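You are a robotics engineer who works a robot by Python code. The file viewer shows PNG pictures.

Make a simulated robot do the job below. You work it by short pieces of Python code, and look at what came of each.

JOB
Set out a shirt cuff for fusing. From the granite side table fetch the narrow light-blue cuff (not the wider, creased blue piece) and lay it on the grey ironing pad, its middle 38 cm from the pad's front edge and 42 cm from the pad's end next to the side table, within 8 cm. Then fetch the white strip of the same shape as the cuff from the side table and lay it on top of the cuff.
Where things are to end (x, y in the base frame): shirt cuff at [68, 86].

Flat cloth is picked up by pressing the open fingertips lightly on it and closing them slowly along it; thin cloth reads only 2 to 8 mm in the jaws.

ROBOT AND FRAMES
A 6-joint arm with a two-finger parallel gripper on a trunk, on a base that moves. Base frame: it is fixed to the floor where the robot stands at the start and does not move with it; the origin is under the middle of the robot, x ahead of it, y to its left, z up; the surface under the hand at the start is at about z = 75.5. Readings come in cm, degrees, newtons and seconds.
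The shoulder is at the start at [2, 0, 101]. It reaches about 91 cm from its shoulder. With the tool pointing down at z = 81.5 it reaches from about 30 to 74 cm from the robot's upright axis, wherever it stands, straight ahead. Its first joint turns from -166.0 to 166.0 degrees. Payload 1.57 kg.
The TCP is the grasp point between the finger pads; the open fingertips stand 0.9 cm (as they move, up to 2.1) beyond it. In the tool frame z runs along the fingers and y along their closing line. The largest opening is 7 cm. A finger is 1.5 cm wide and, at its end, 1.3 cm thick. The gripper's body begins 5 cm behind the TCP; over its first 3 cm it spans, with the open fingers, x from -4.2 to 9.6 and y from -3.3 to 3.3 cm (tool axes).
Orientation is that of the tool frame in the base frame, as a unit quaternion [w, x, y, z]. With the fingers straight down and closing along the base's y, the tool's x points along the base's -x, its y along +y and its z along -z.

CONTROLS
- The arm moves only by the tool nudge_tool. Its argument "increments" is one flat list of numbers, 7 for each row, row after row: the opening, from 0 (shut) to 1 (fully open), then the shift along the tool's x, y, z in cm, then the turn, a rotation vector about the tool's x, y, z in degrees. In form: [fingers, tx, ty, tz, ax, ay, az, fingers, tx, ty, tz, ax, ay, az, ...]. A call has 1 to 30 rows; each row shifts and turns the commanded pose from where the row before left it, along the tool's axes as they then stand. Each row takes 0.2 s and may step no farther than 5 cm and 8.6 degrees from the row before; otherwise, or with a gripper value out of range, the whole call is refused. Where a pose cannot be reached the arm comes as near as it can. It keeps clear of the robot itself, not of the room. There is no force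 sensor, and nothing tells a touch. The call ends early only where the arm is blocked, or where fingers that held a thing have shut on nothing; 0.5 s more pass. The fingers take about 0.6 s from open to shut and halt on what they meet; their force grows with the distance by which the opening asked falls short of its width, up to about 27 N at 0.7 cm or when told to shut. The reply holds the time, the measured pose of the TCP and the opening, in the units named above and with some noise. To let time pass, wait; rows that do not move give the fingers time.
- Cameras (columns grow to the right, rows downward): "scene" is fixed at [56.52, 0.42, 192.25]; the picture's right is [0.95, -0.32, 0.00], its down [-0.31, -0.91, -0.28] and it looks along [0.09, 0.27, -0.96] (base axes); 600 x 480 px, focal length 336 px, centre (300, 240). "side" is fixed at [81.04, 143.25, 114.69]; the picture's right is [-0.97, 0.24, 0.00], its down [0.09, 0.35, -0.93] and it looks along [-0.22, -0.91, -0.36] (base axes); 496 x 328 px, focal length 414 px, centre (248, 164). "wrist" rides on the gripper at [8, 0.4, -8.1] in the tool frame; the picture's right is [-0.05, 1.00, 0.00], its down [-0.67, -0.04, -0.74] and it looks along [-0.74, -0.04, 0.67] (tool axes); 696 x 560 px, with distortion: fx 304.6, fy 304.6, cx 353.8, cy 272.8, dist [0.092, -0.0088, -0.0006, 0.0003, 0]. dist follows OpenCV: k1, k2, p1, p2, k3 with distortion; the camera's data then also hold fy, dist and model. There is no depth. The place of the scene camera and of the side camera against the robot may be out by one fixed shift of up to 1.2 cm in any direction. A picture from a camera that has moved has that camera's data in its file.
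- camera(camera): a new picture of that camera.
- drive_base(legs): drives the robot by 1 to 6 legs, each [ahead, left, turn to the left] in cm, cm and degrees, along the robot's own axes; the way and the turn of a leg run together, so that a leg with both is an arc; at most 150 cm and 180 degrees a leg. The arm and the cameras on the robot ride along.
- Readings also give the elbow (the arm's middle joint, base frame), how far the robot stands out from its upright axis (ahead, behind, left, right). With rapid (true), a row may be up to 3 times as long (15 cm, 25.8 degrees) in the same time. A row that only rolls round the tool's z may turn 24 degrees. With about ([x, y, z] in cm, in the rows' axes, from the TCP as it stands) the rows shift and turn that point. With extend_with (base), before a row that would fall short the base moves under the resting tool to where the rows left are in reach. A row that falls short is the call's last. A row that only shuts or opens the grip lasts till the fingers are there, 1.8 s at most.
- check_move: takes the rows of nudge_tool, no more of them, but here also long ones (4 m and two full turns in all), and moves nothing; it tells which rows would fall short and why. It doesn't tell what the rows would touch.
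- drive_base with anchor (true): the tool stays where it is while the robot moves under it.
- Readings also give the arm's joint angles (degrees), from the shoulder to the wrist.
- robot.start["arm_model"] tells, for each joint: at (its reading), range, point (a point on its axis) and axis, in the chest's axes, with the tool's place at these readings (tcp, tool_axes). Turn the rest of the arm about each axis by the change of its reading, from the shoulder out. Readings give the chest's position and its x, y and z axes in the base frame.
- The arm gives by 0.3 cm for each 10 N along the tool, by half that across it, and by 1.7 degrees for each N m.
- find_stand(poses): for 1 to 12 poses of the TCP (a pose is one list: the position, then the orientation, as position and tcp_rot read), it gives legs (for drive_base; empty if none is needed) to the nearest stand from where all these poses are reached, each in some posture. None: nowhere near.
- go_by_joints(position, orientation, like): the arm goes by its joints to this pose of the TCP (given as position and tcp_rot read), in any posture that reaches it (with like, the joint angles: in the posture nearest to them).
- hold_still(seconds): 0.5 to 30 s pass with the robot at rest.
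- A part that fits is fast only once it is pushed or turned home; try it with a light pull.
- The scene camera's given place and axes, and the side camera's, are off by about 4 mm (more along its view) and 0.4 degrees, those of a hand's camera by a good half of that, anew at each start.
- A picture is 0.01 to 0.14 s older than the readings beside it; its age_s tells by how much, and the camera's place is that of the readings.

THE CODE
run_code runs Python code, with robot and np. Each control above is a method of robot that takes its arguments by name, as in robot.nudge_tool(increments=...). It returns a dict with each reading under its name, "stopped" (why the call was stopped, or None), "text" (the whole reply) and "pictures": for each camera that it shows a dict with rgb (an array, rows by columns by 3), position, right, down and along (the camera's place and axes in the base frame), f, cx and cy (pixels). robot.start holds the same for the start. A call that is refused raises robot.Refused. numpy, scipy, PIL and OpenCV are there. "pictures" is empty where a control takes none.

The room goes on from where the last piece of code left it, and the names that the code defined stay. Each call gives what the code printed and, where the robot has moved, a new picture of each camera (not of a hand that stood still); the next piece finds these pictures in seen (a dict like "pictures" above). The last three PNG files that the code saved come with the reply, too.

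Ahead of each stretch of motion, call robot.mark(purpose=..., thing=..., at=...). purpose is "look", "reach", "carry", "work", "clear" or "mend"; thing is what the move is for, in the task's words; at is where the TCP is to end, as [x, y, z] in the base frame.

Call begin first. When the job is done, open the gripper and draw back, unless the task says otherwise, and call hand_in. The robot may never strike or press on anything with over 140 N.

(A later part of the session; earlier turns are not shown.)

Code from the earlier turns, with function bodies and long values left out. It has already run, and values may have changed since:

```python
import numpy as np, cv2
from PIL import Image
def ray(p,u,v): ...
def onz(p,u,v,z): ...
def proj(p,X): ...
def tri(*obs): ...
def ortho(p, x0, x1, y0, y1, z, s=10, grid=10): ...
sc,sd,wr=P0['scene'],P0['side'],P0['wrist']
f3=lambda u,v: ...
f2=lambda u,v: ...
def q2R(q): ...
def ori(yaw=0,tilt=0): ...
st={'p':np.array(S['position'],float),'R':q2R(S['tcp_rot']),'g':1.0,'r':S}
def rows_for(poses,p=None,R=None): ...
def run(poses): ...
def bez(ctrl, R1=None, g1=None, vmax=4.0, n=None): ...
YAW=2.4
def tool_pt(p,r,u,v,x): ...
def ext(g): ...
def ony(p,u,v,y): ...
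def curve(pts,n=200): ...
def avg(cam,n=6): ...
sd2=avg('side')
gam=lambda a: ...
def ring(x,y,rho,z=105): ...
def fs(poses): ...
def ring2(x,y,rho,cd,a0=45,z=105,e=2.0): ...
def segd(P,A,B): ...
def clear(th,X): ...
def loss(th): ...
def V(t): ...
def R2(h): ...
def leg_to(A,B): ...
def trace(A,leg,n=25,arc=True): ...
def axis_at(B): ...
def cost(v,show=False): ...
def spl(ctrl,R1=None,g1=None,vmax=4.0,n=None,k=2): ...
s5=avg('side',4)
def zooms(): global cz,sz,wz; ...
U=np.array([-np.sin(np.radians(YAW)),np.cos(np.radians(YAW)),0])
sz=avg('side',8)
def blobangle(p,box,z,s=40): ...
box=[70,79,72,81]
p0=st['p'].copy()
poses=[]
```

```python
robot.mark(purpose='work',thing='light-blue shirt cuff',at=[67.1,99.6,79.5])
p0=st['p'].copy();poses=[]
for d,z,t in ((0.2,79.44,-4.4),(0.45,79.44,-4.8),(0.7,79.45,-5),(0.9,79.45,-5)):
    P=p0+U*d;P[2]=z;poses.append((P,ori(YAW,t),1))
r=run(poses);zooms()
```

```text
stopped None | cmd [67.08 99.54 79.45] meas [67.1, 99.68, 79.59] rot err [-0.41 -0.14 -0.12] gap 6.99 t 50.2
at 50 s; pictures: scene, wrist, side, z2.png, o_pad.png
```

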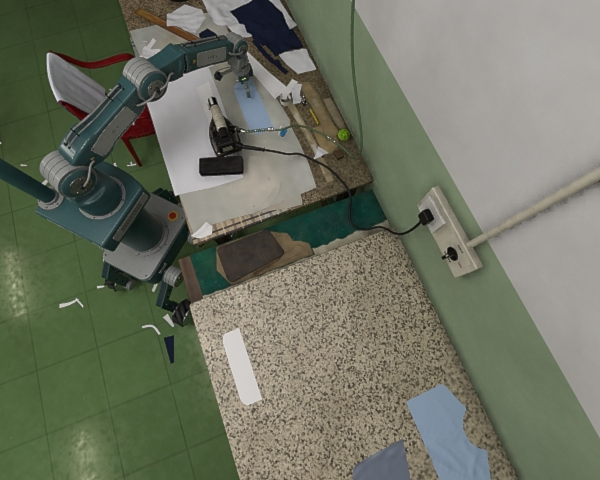

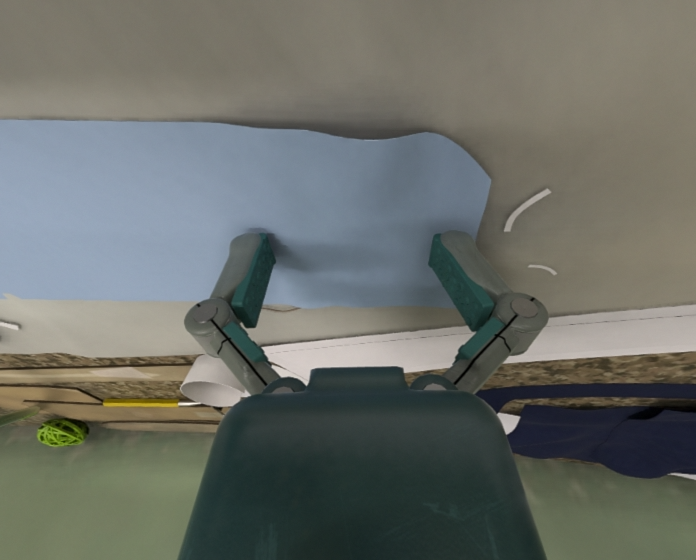

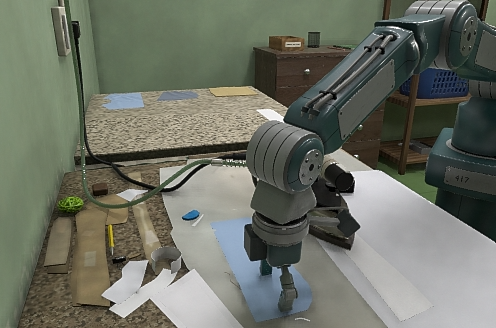

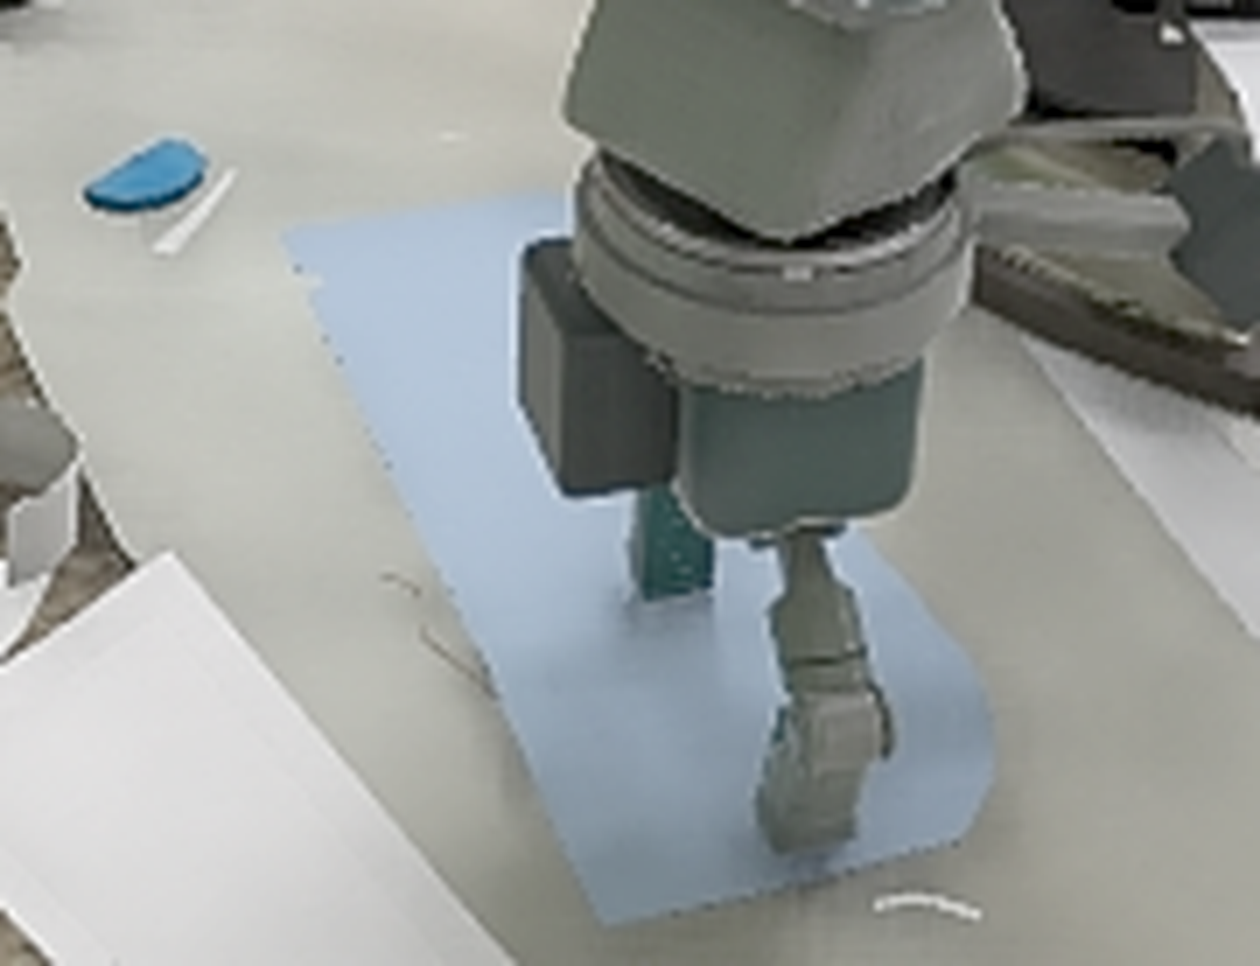

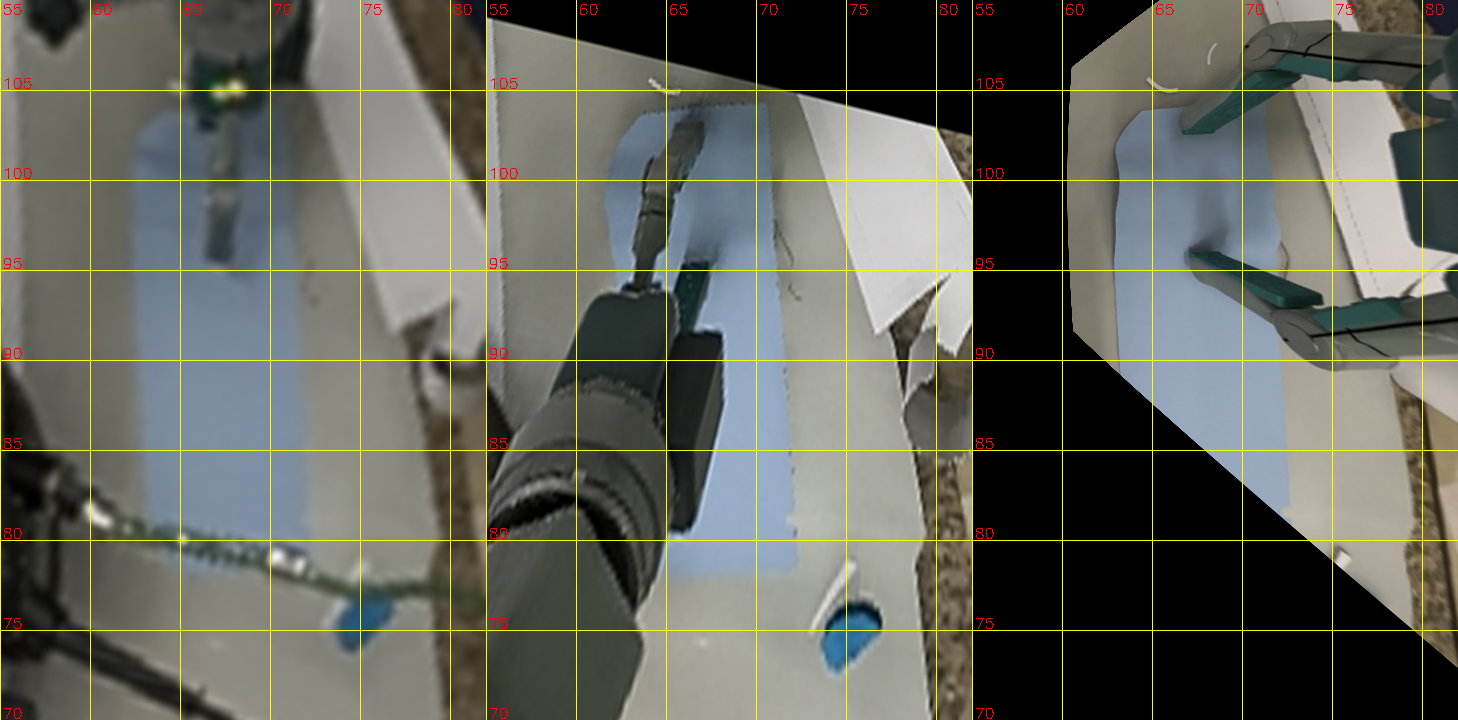

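```python
poses=spl([[67.05,99.3,90],[66,97,101],[60,85,103]],ori(YAW),1,vmax=4)
c=robot.check_move(increments=rows_for(poses))['text'];print(c)
if 'every row' in c:
    robot.mark(purpose='clear',thing='light-blue shirt cuff',at=[60,85,103])
    r=run(poses)
    w6=robot.camera(camera='wrist')['pictures']['wrist']
    poses=spl([[50,55,104],[36.5,8,95],[36.05,5.5,80.5]],ori(YAW),5.5/7,vmax=4.7)
    c=robot.check_move(increments=rows_for(poses))['text'];print(c)
    if 'every row' in c:
        robot.mark(purpose='reach',thing='white strip',at=[36.05,5.5,77])
        r=run(poses)
        w7=robot.camera(camera='wrist')['pictures']['wrist']
        s7=avg('side',5);c7=avg('scene',5)
        Image.fromarray(np.hstack([ortho(c7,55,82,70,110,78.3,18,5),ortho(s7,55,82,70,110,78.3,18,5),ortho(w6,55,82,70,110,78.6,18,5)])).save('o_pad.png')
        Image.fromarray(ortho(w7,28,46,-14,14,75.8,30,2)).save('o_w.png')
```

```text
every row is in reach
stopped None | cmd [ 60.  85. 103.] meas [59.9, 85.14, 102.95] rot err [ 0.12 -0.34  0.11] gap 6.99 t 53.1
every row is in reach
stopped None | cmd [36.05  5.5  80.5 ] meas [35.92, 5.7, 80.11] rot err [-0.23  0.11  0.11] gap 5.64 t 58.8
at 59 s; pictures: scene, wrist, side, o_pad.png, o_w.png
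```

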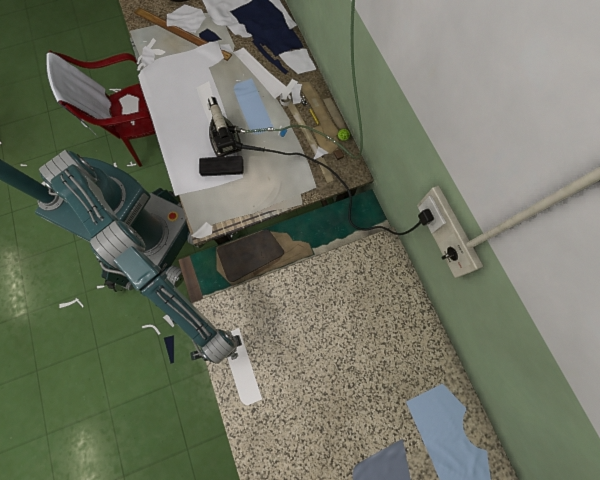

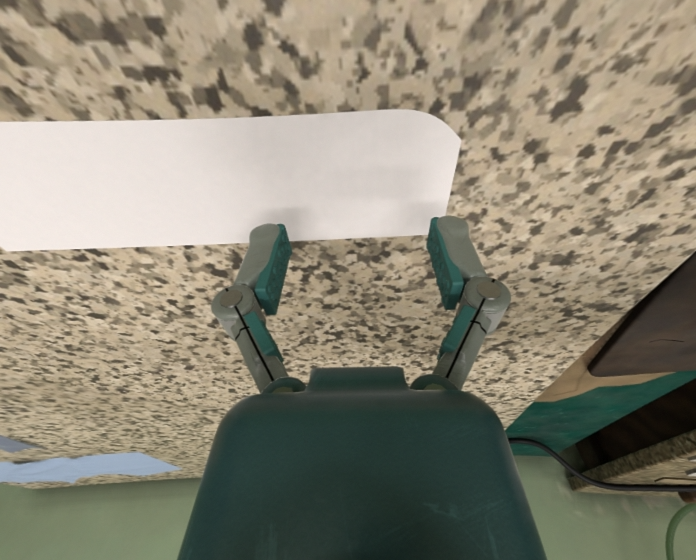

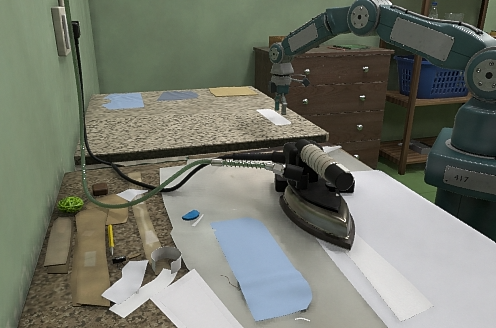

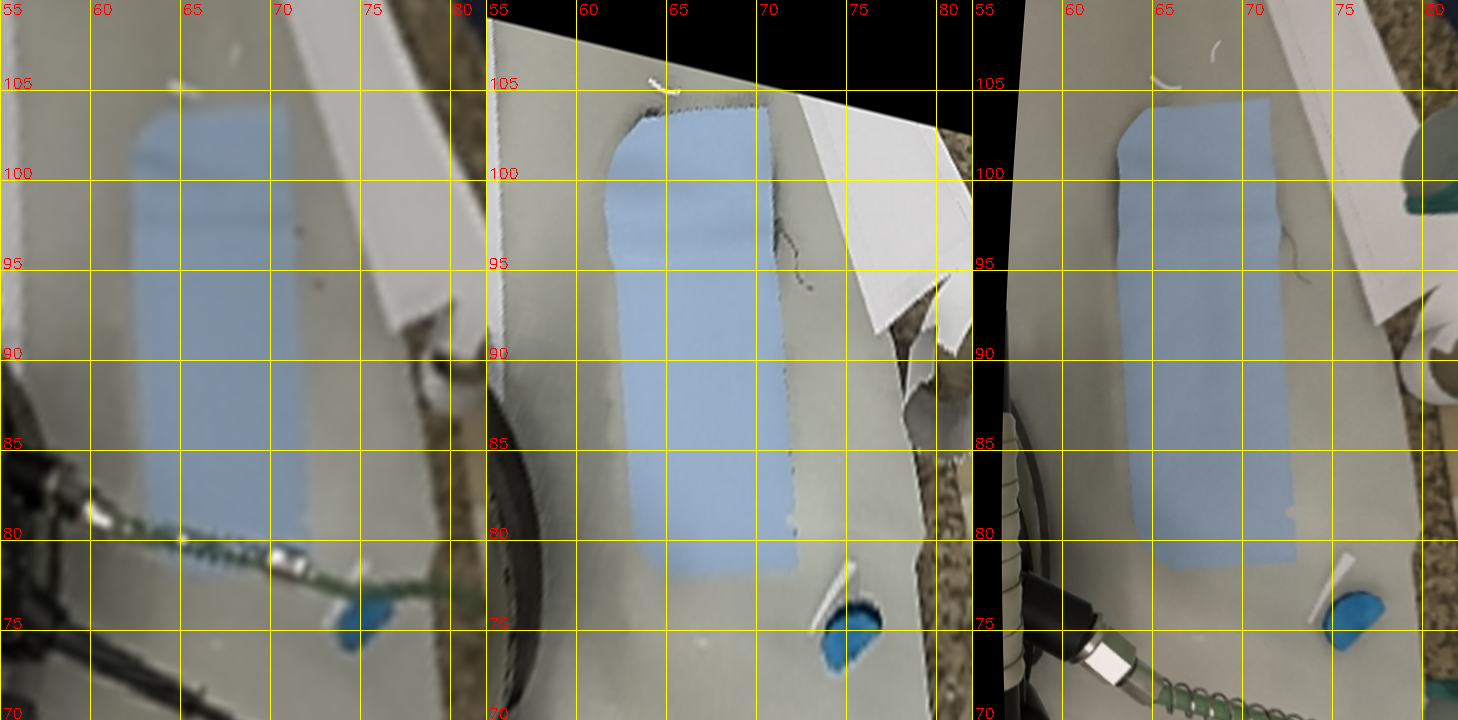

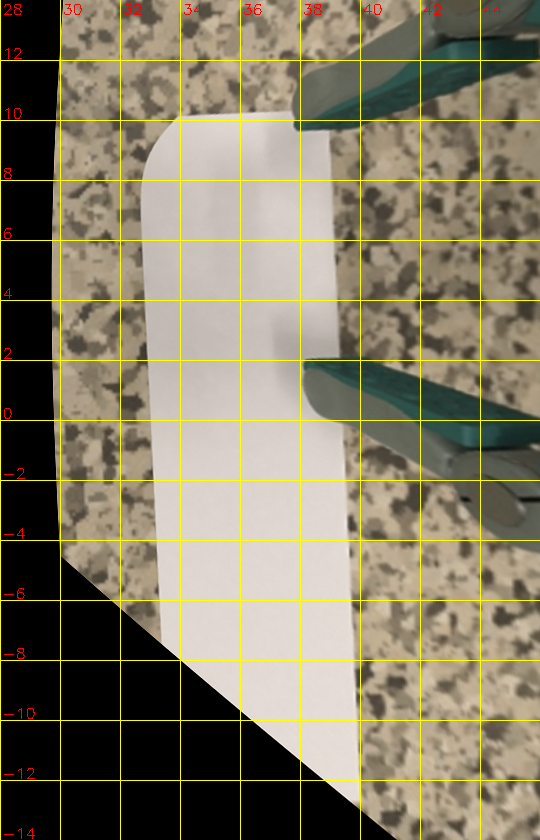

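```python
robot.mark(purpose='reach',thing='white strip',at=[36.0,5.3,77.0])
r=run(bez([[36.1,5.1,77.17]],n=5))
```

```text
stopped None | cmd [36.1   5.1  77.17] meas [36.09, 5.29, 77.1] rot err [ 0.   -0.11 -0.01] gap 5.24 t 60.6
at 61 s; pictures: scene, wrist, side
```

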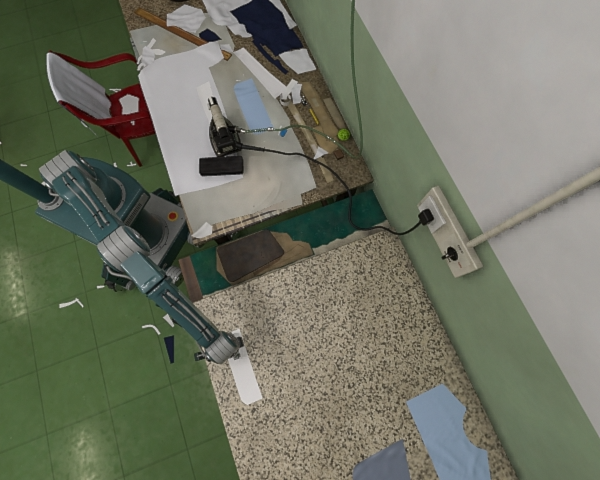

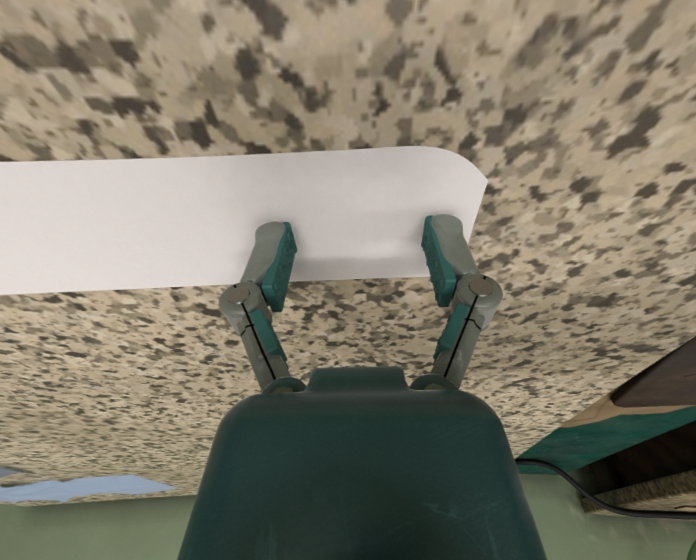

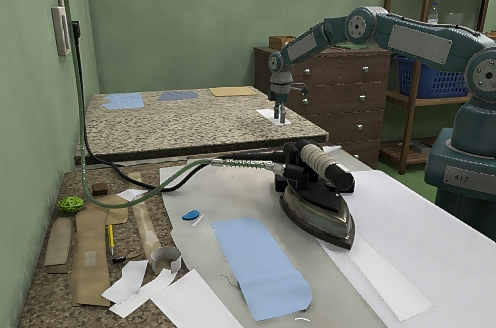

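```python
p0=st['p'].copy();gs=list(np.arange(4.8,0.2,-0.5))+[0,0];prev=5.24;poses=[]
gs[-3]=0.35
for g in gs:
    poses.append((p0+[0,0,ext(prev)-ext(5.24)],st['R'],max(g,0)/7));prev=g
r=run(poses)
```

```text
stopped None | cmd [36.1   5.1  77.81] meas [36.0, 5.34, 77.71] rot err [-0.23 -0.12  0.11] gap 0.22 t 69.1
at 69 s; pictures: scene, wrist, side
```

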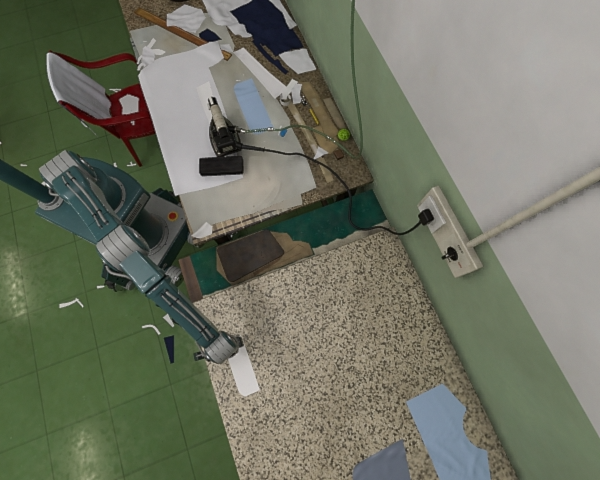

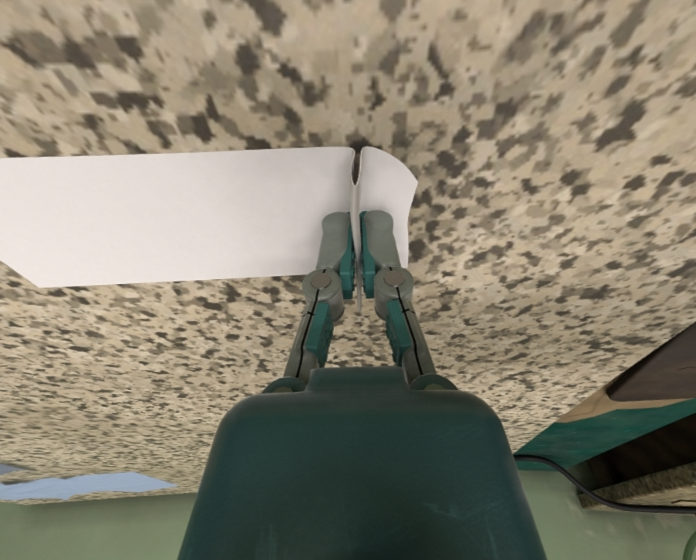

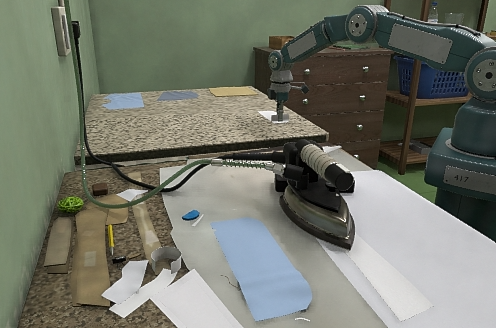

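```python
poses=spl([[36.3,6,97],[46,28,112],[67,55,112.5],[68.3,73,112.5],[68.4,79.8,109]],ori(3.0),0,vmax=4.0)
print(np.array([p[0] for p in poses]).round(1)[-12:])
c=robot.check_move(increments=rows_for(poses))['text'];print(c)
if 'every row' in c:
    robot.mark(purpose='carry',thing='white strip',at=[68.4,79.8,109])
    r=run(poses)
    s8=avg('side',3);c8=avg('scene',3);w8=avg('wrist',1)
    Image.fromarray(s8['rgb']).resize((1488,984),Image.LANCZOS).save('z1.png')
    Image.fromarray(c8['rgb'][30:170,200:320]).resize((960,1120),Image.LANCZOS).save('z2.png')
```

```text
[[ 59.   44.8 112.3]
 [ 61.2  48.1 112.4]
 [ 63.3  51.5 112.4]
 [ 65.1  55.  112.4]
 [ 66.5  58.7 112.5]
 [ 67.5  62.5 112.5]
 [ 67.8  66.5 112.4]
 [ 68.1  70.4 112. ]
 [ 68.2  74.3 111.2]
 [ 68.3  77.1 110.2]
 [ 68.4  78.9 109.4]
 [ 68.4  79.8 109. ]]
every row is in reach
stopped None | cmd [ 68.4  79.8 109. ] meas [68.29, 79.76, 109.05] rot err [-0.34 -0.01  0.14] gap 0.22 t 76.1
at 76 s; pictures: scene, wrist, side, z1.png, z2.png
```

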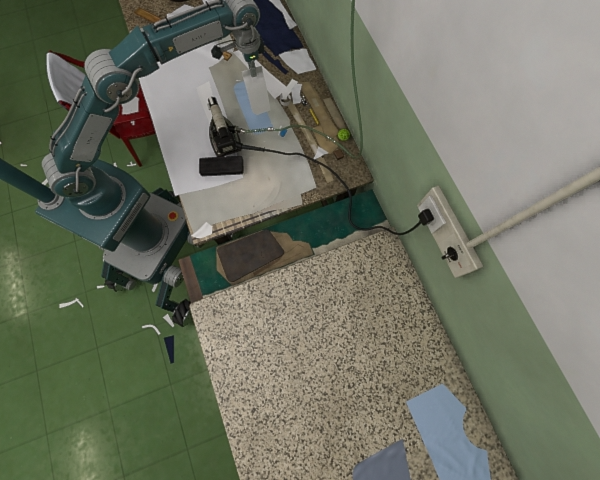

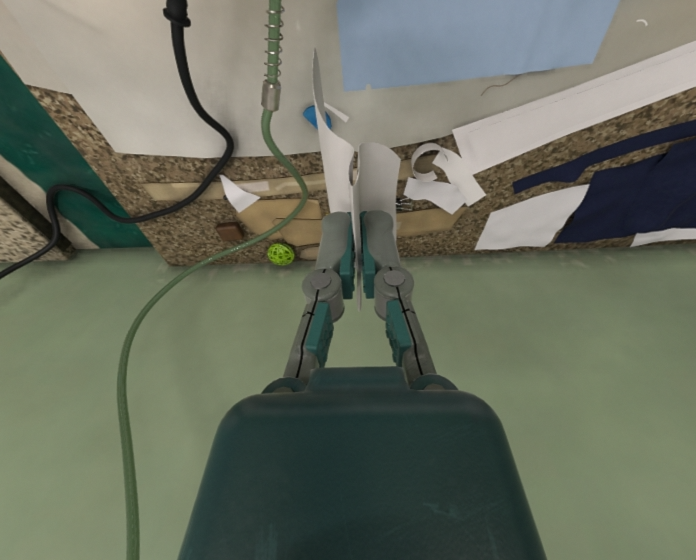

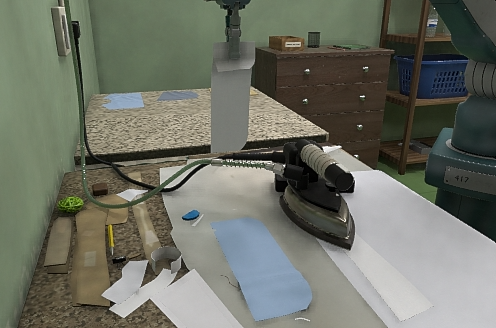

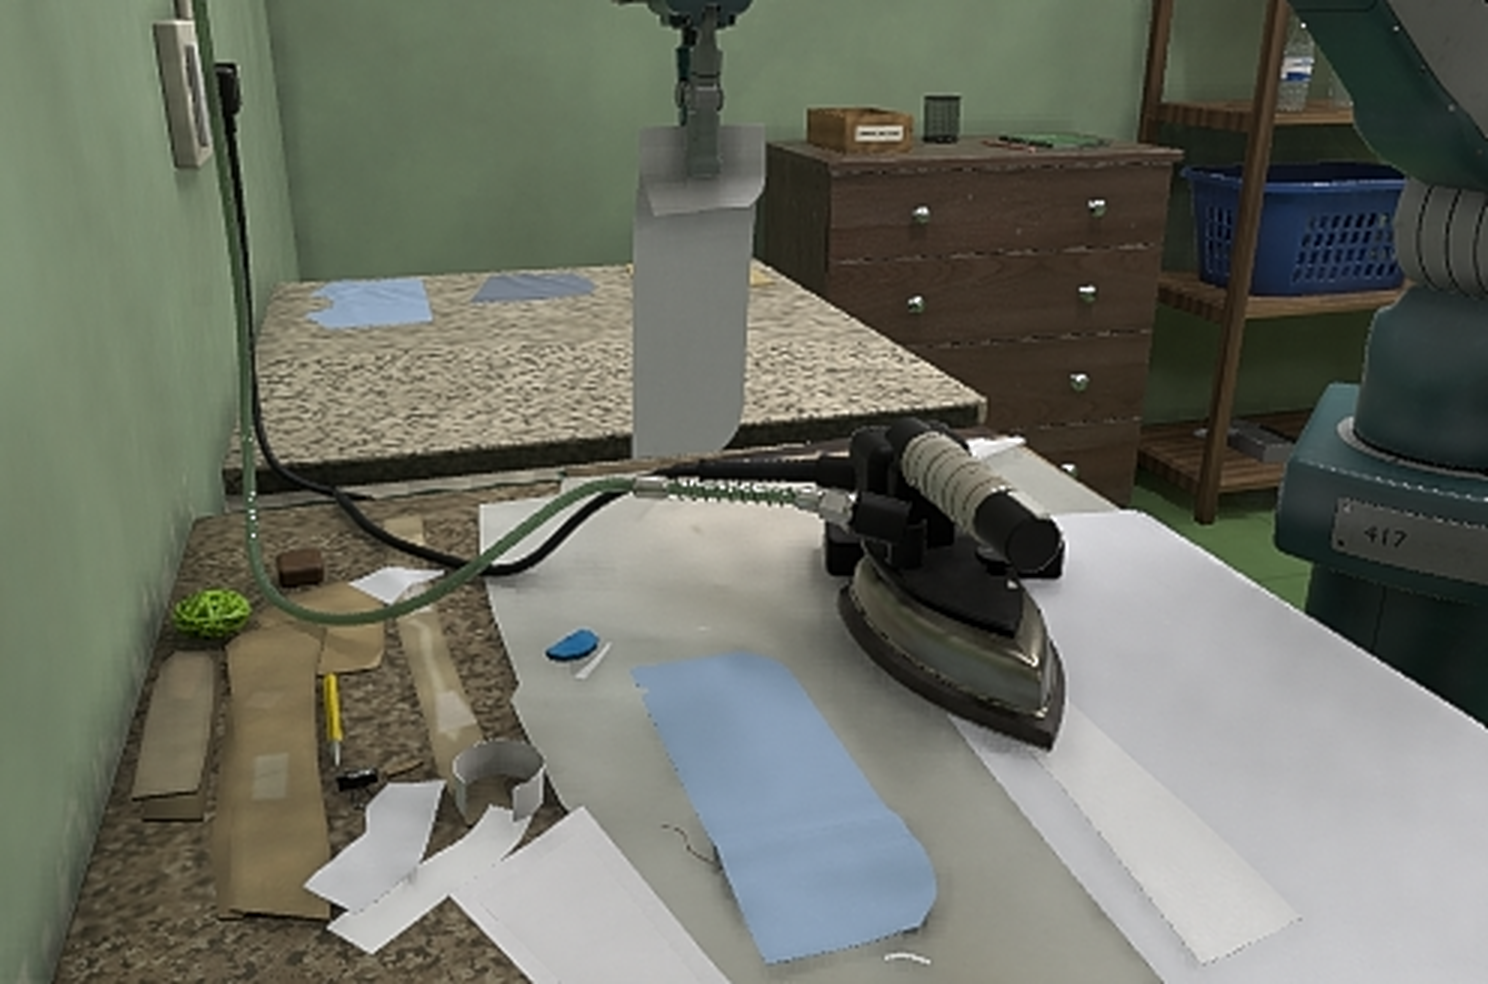

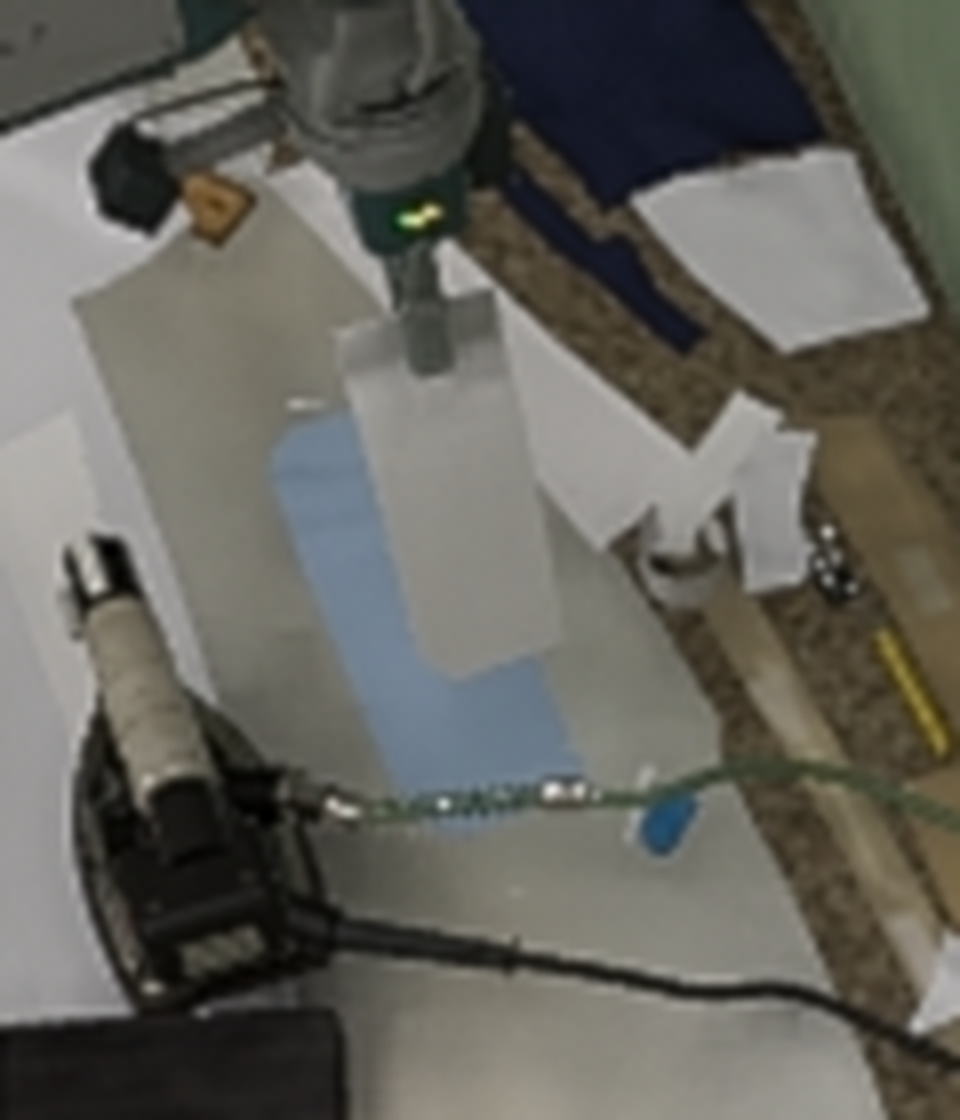

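```python
f8=lambda u,v:(200+(u+.5)/8-.5,30+(v+.5)/8-.5)
print('far bottom corner',tri((c8,*f8(563,644)),(s8,*f3(634,458))))
print('near bottom corner',tri((c8,*f8(455,681)),(s8,*f3(722,452))),tri((w8,314,48),(s8,*f3(725,450))))
print('fingertip',tri((c8,*f8(432,368)),(s8,*f3(703,179))))
print('cuff corners (side cam)',[onz(s8,*f3(u,v),78.4).round(2) for u,v in [(631,670),(762,965),(918,931),(745,653)]])
print('cuff corners (wrist)',[onz(w8,u,v,78.6).round(2) for u,v in [(344,91),(595,63)]])
print('scrap',blobangle(s8,[72.6,79,72,81],78.3))
```

```text
far bottom corner (array([71.46, 77.2 , 91.1 ]), [0.05, 0.05])
near bottom corner (array([66.35, 77.03, 90.97]), [0.1, 0.1]) (array([66.25, 77.35, 91.22]), [0.1, 0.1])
fingertip (array([ 67.89,  79.08, 106.68]), [0.28, 0.28])
cuff corners (side cam) [array([72.25, 78.79, 78.4 ]), array([ 70.81, 104.25,  78.4 ]), array([ 63.88, 103.87,  78.4 ]), array([65.2 , 78.36, 78.4 ])]
cuff corners (wrist) [array([72.98, 79.02, 78.6 ]), array([ 71.39, 105.08,  78.6 ])]
scrap (array([74.29, 77.14]), np.float64(58.3), array([75.29, 78.77]), array([72.96, 74.99]))
at 76 s; pictures: none, as the robot has not moved
```

```python
poses=spl([[67.9,82.0,104],[67.85,82.1,96.3],[67.6,86.5,93.4],[67.2,94.5,83.6]],ori(3.2),vmax=1.8)
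c=robot.check_move(increments=rows_for(poses))['text'];print(c)
if 'every row' in c:
    robot.mark(purpose='carry',thing='white strip',at=[67.15,95.3,80.6])
    r=run(poses);zooms()
```

```text
every row is in reach
stopped None | cmd [67.2 94.5 83.6] meas [67.11, 94.64, 83.62] rot err [-0.34 -0.01  0.34] gap 0.22 t 80.5
at 81 s; pictures: scene, wrist, side, z2.png, o_pad.png
```

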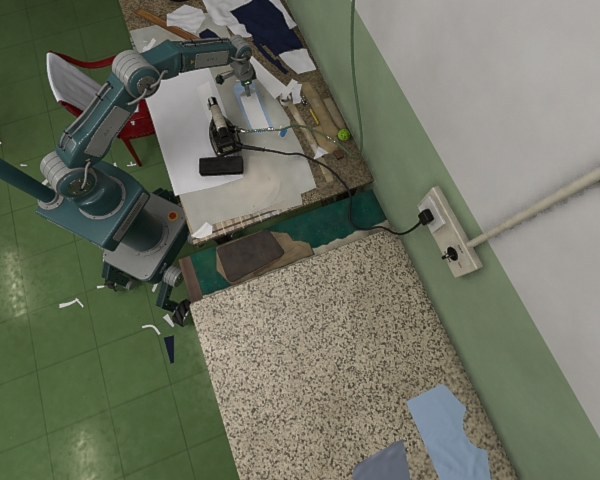

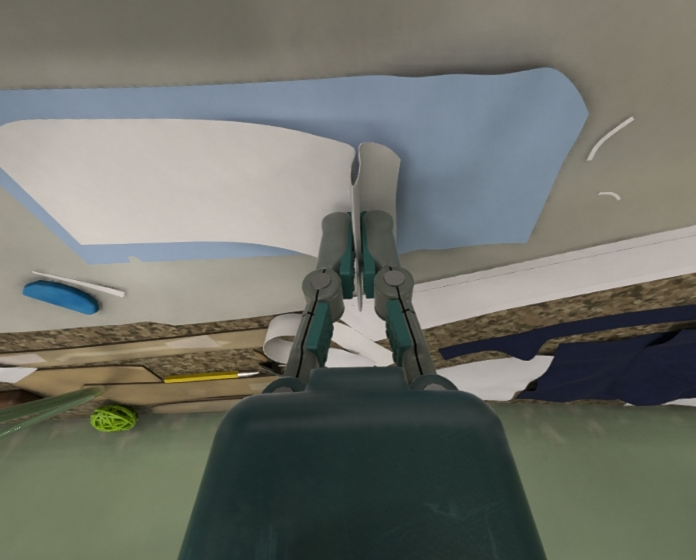

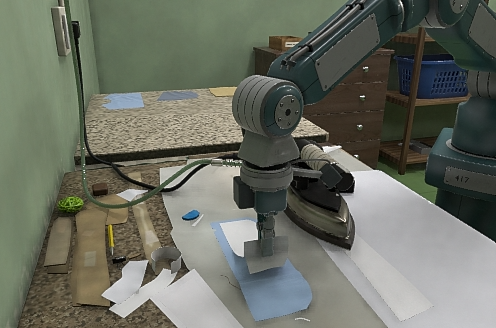

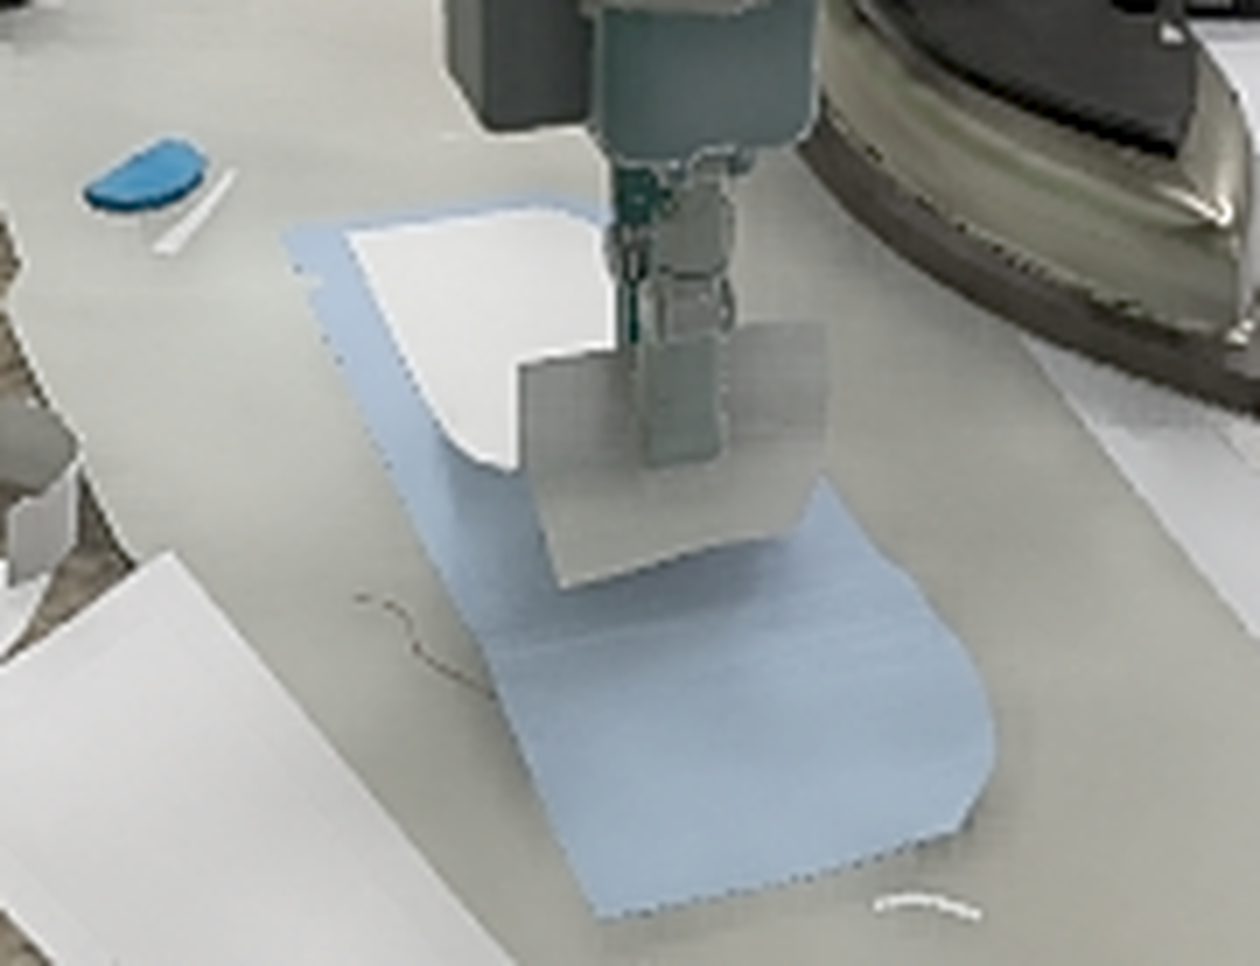

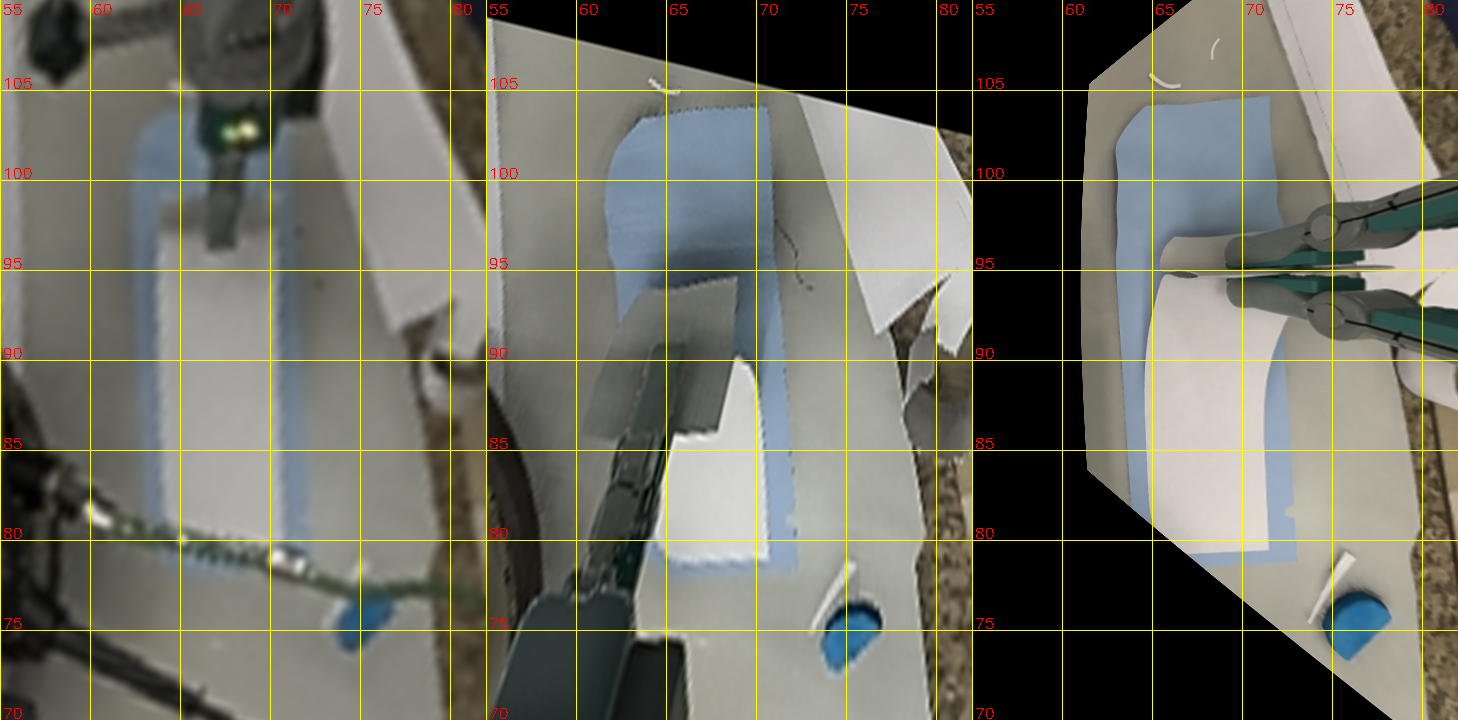

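```python
robot.mark(purpose='carry',thing='white strip',at=[67.25,95.4,80.8])
r=run(bez([[67.25,95.7,83.0],[67.25,95.3,80.8]],n=7));zooms()
```

```text
stopped None | cmd [67.25 95.3  80.8 ] meas [67.27, 95.5, 80.87] rot err [-0.34 -0.01  0.34] gap 0.22 t 82.4
at 82 s; pictures: scene, wrist, side, z2.png, o_pad.png
```

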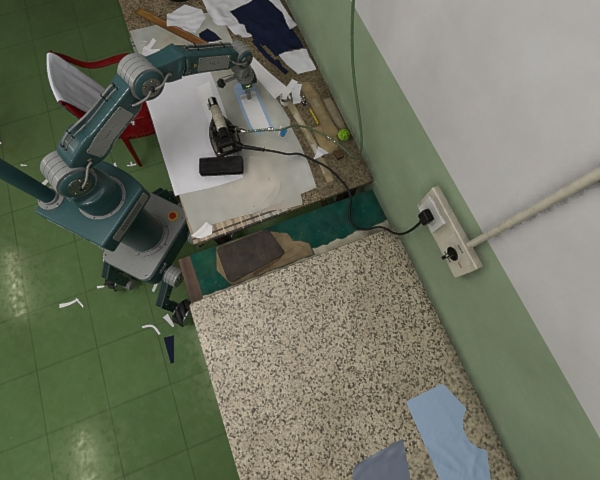

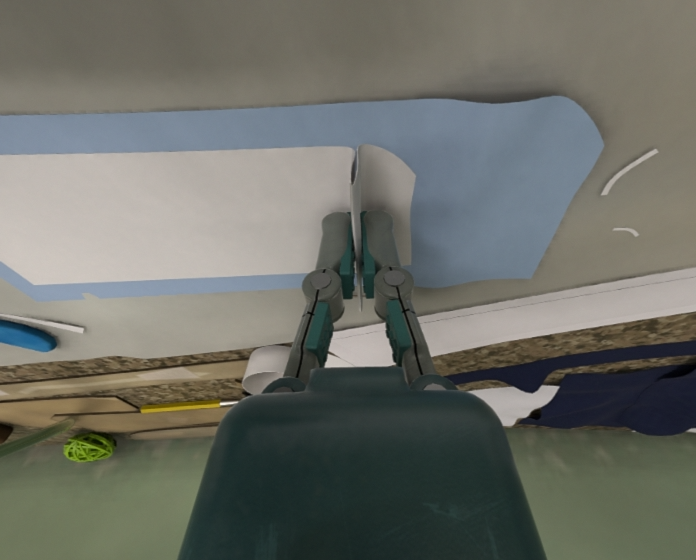

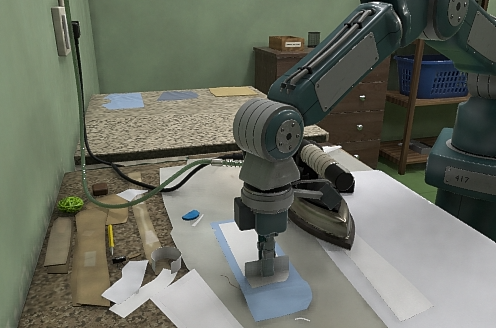

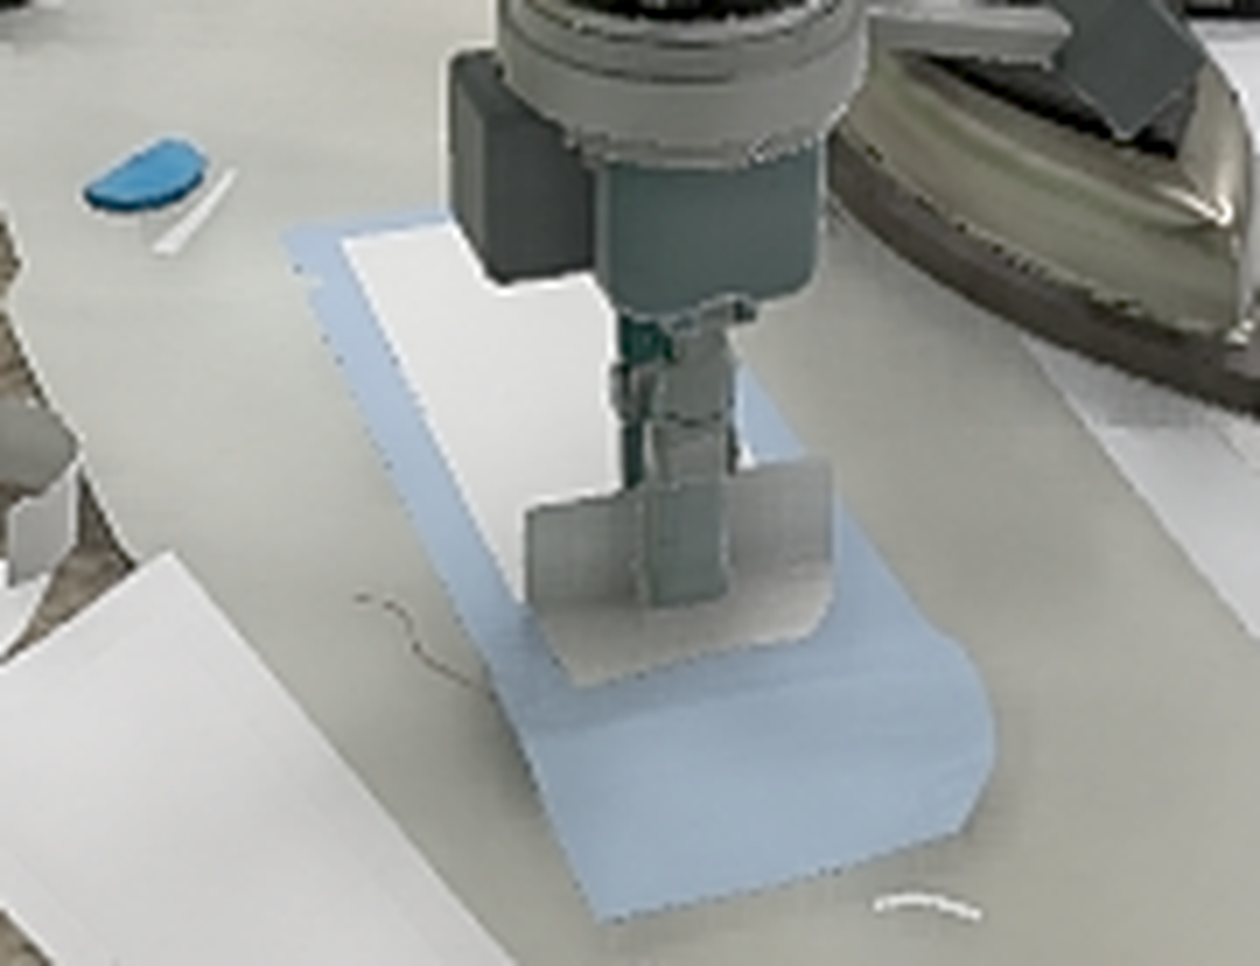

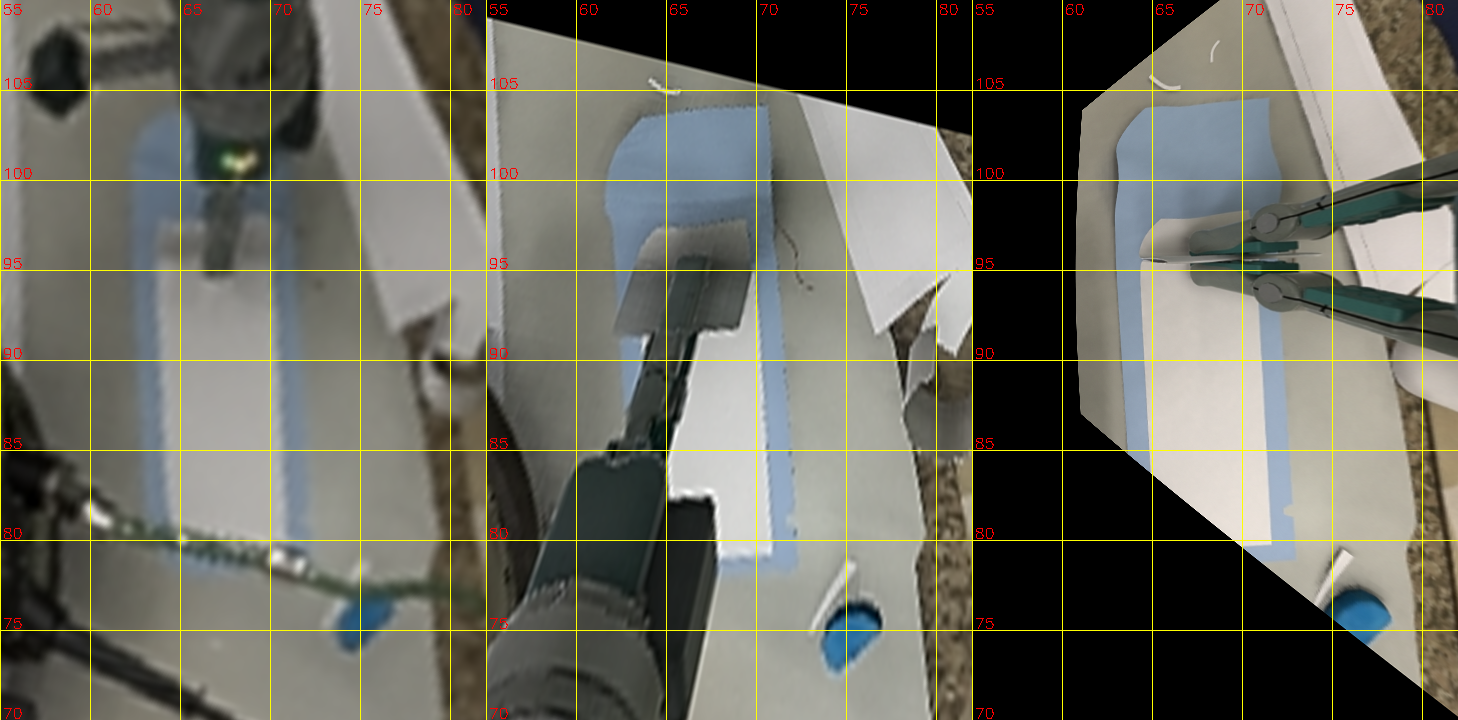

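```python
robot.mark(purpose='carry',thing='white strip',at=[67.1,98,80.2])
U=np.array([-np.sin(np.radians(3.2)),np.cos(np.radians(3.2)),0]);pS=st['p'].copy()
def spread(gs,z0=80.72):
    out=[]
    for g in gs:
        P=pS+U*((g-0.2)/2);P[2]=z0-0.9*(ext(0)-ext(g));out.append((P,st['R'],g/7))
    return out
r=run(spread((0.7,1.3,1.7,2.1)));zooms()
```

```text
stopped None | cmd [67.2  96.25 80.63] meas [67.23, 96.43, 80.73] rot err [-0.23 -0.12 -0.01] gap 2.08 t 83.4
at 83 s; pictures: scene, wrist, side, z2.png, o_pad.png
```

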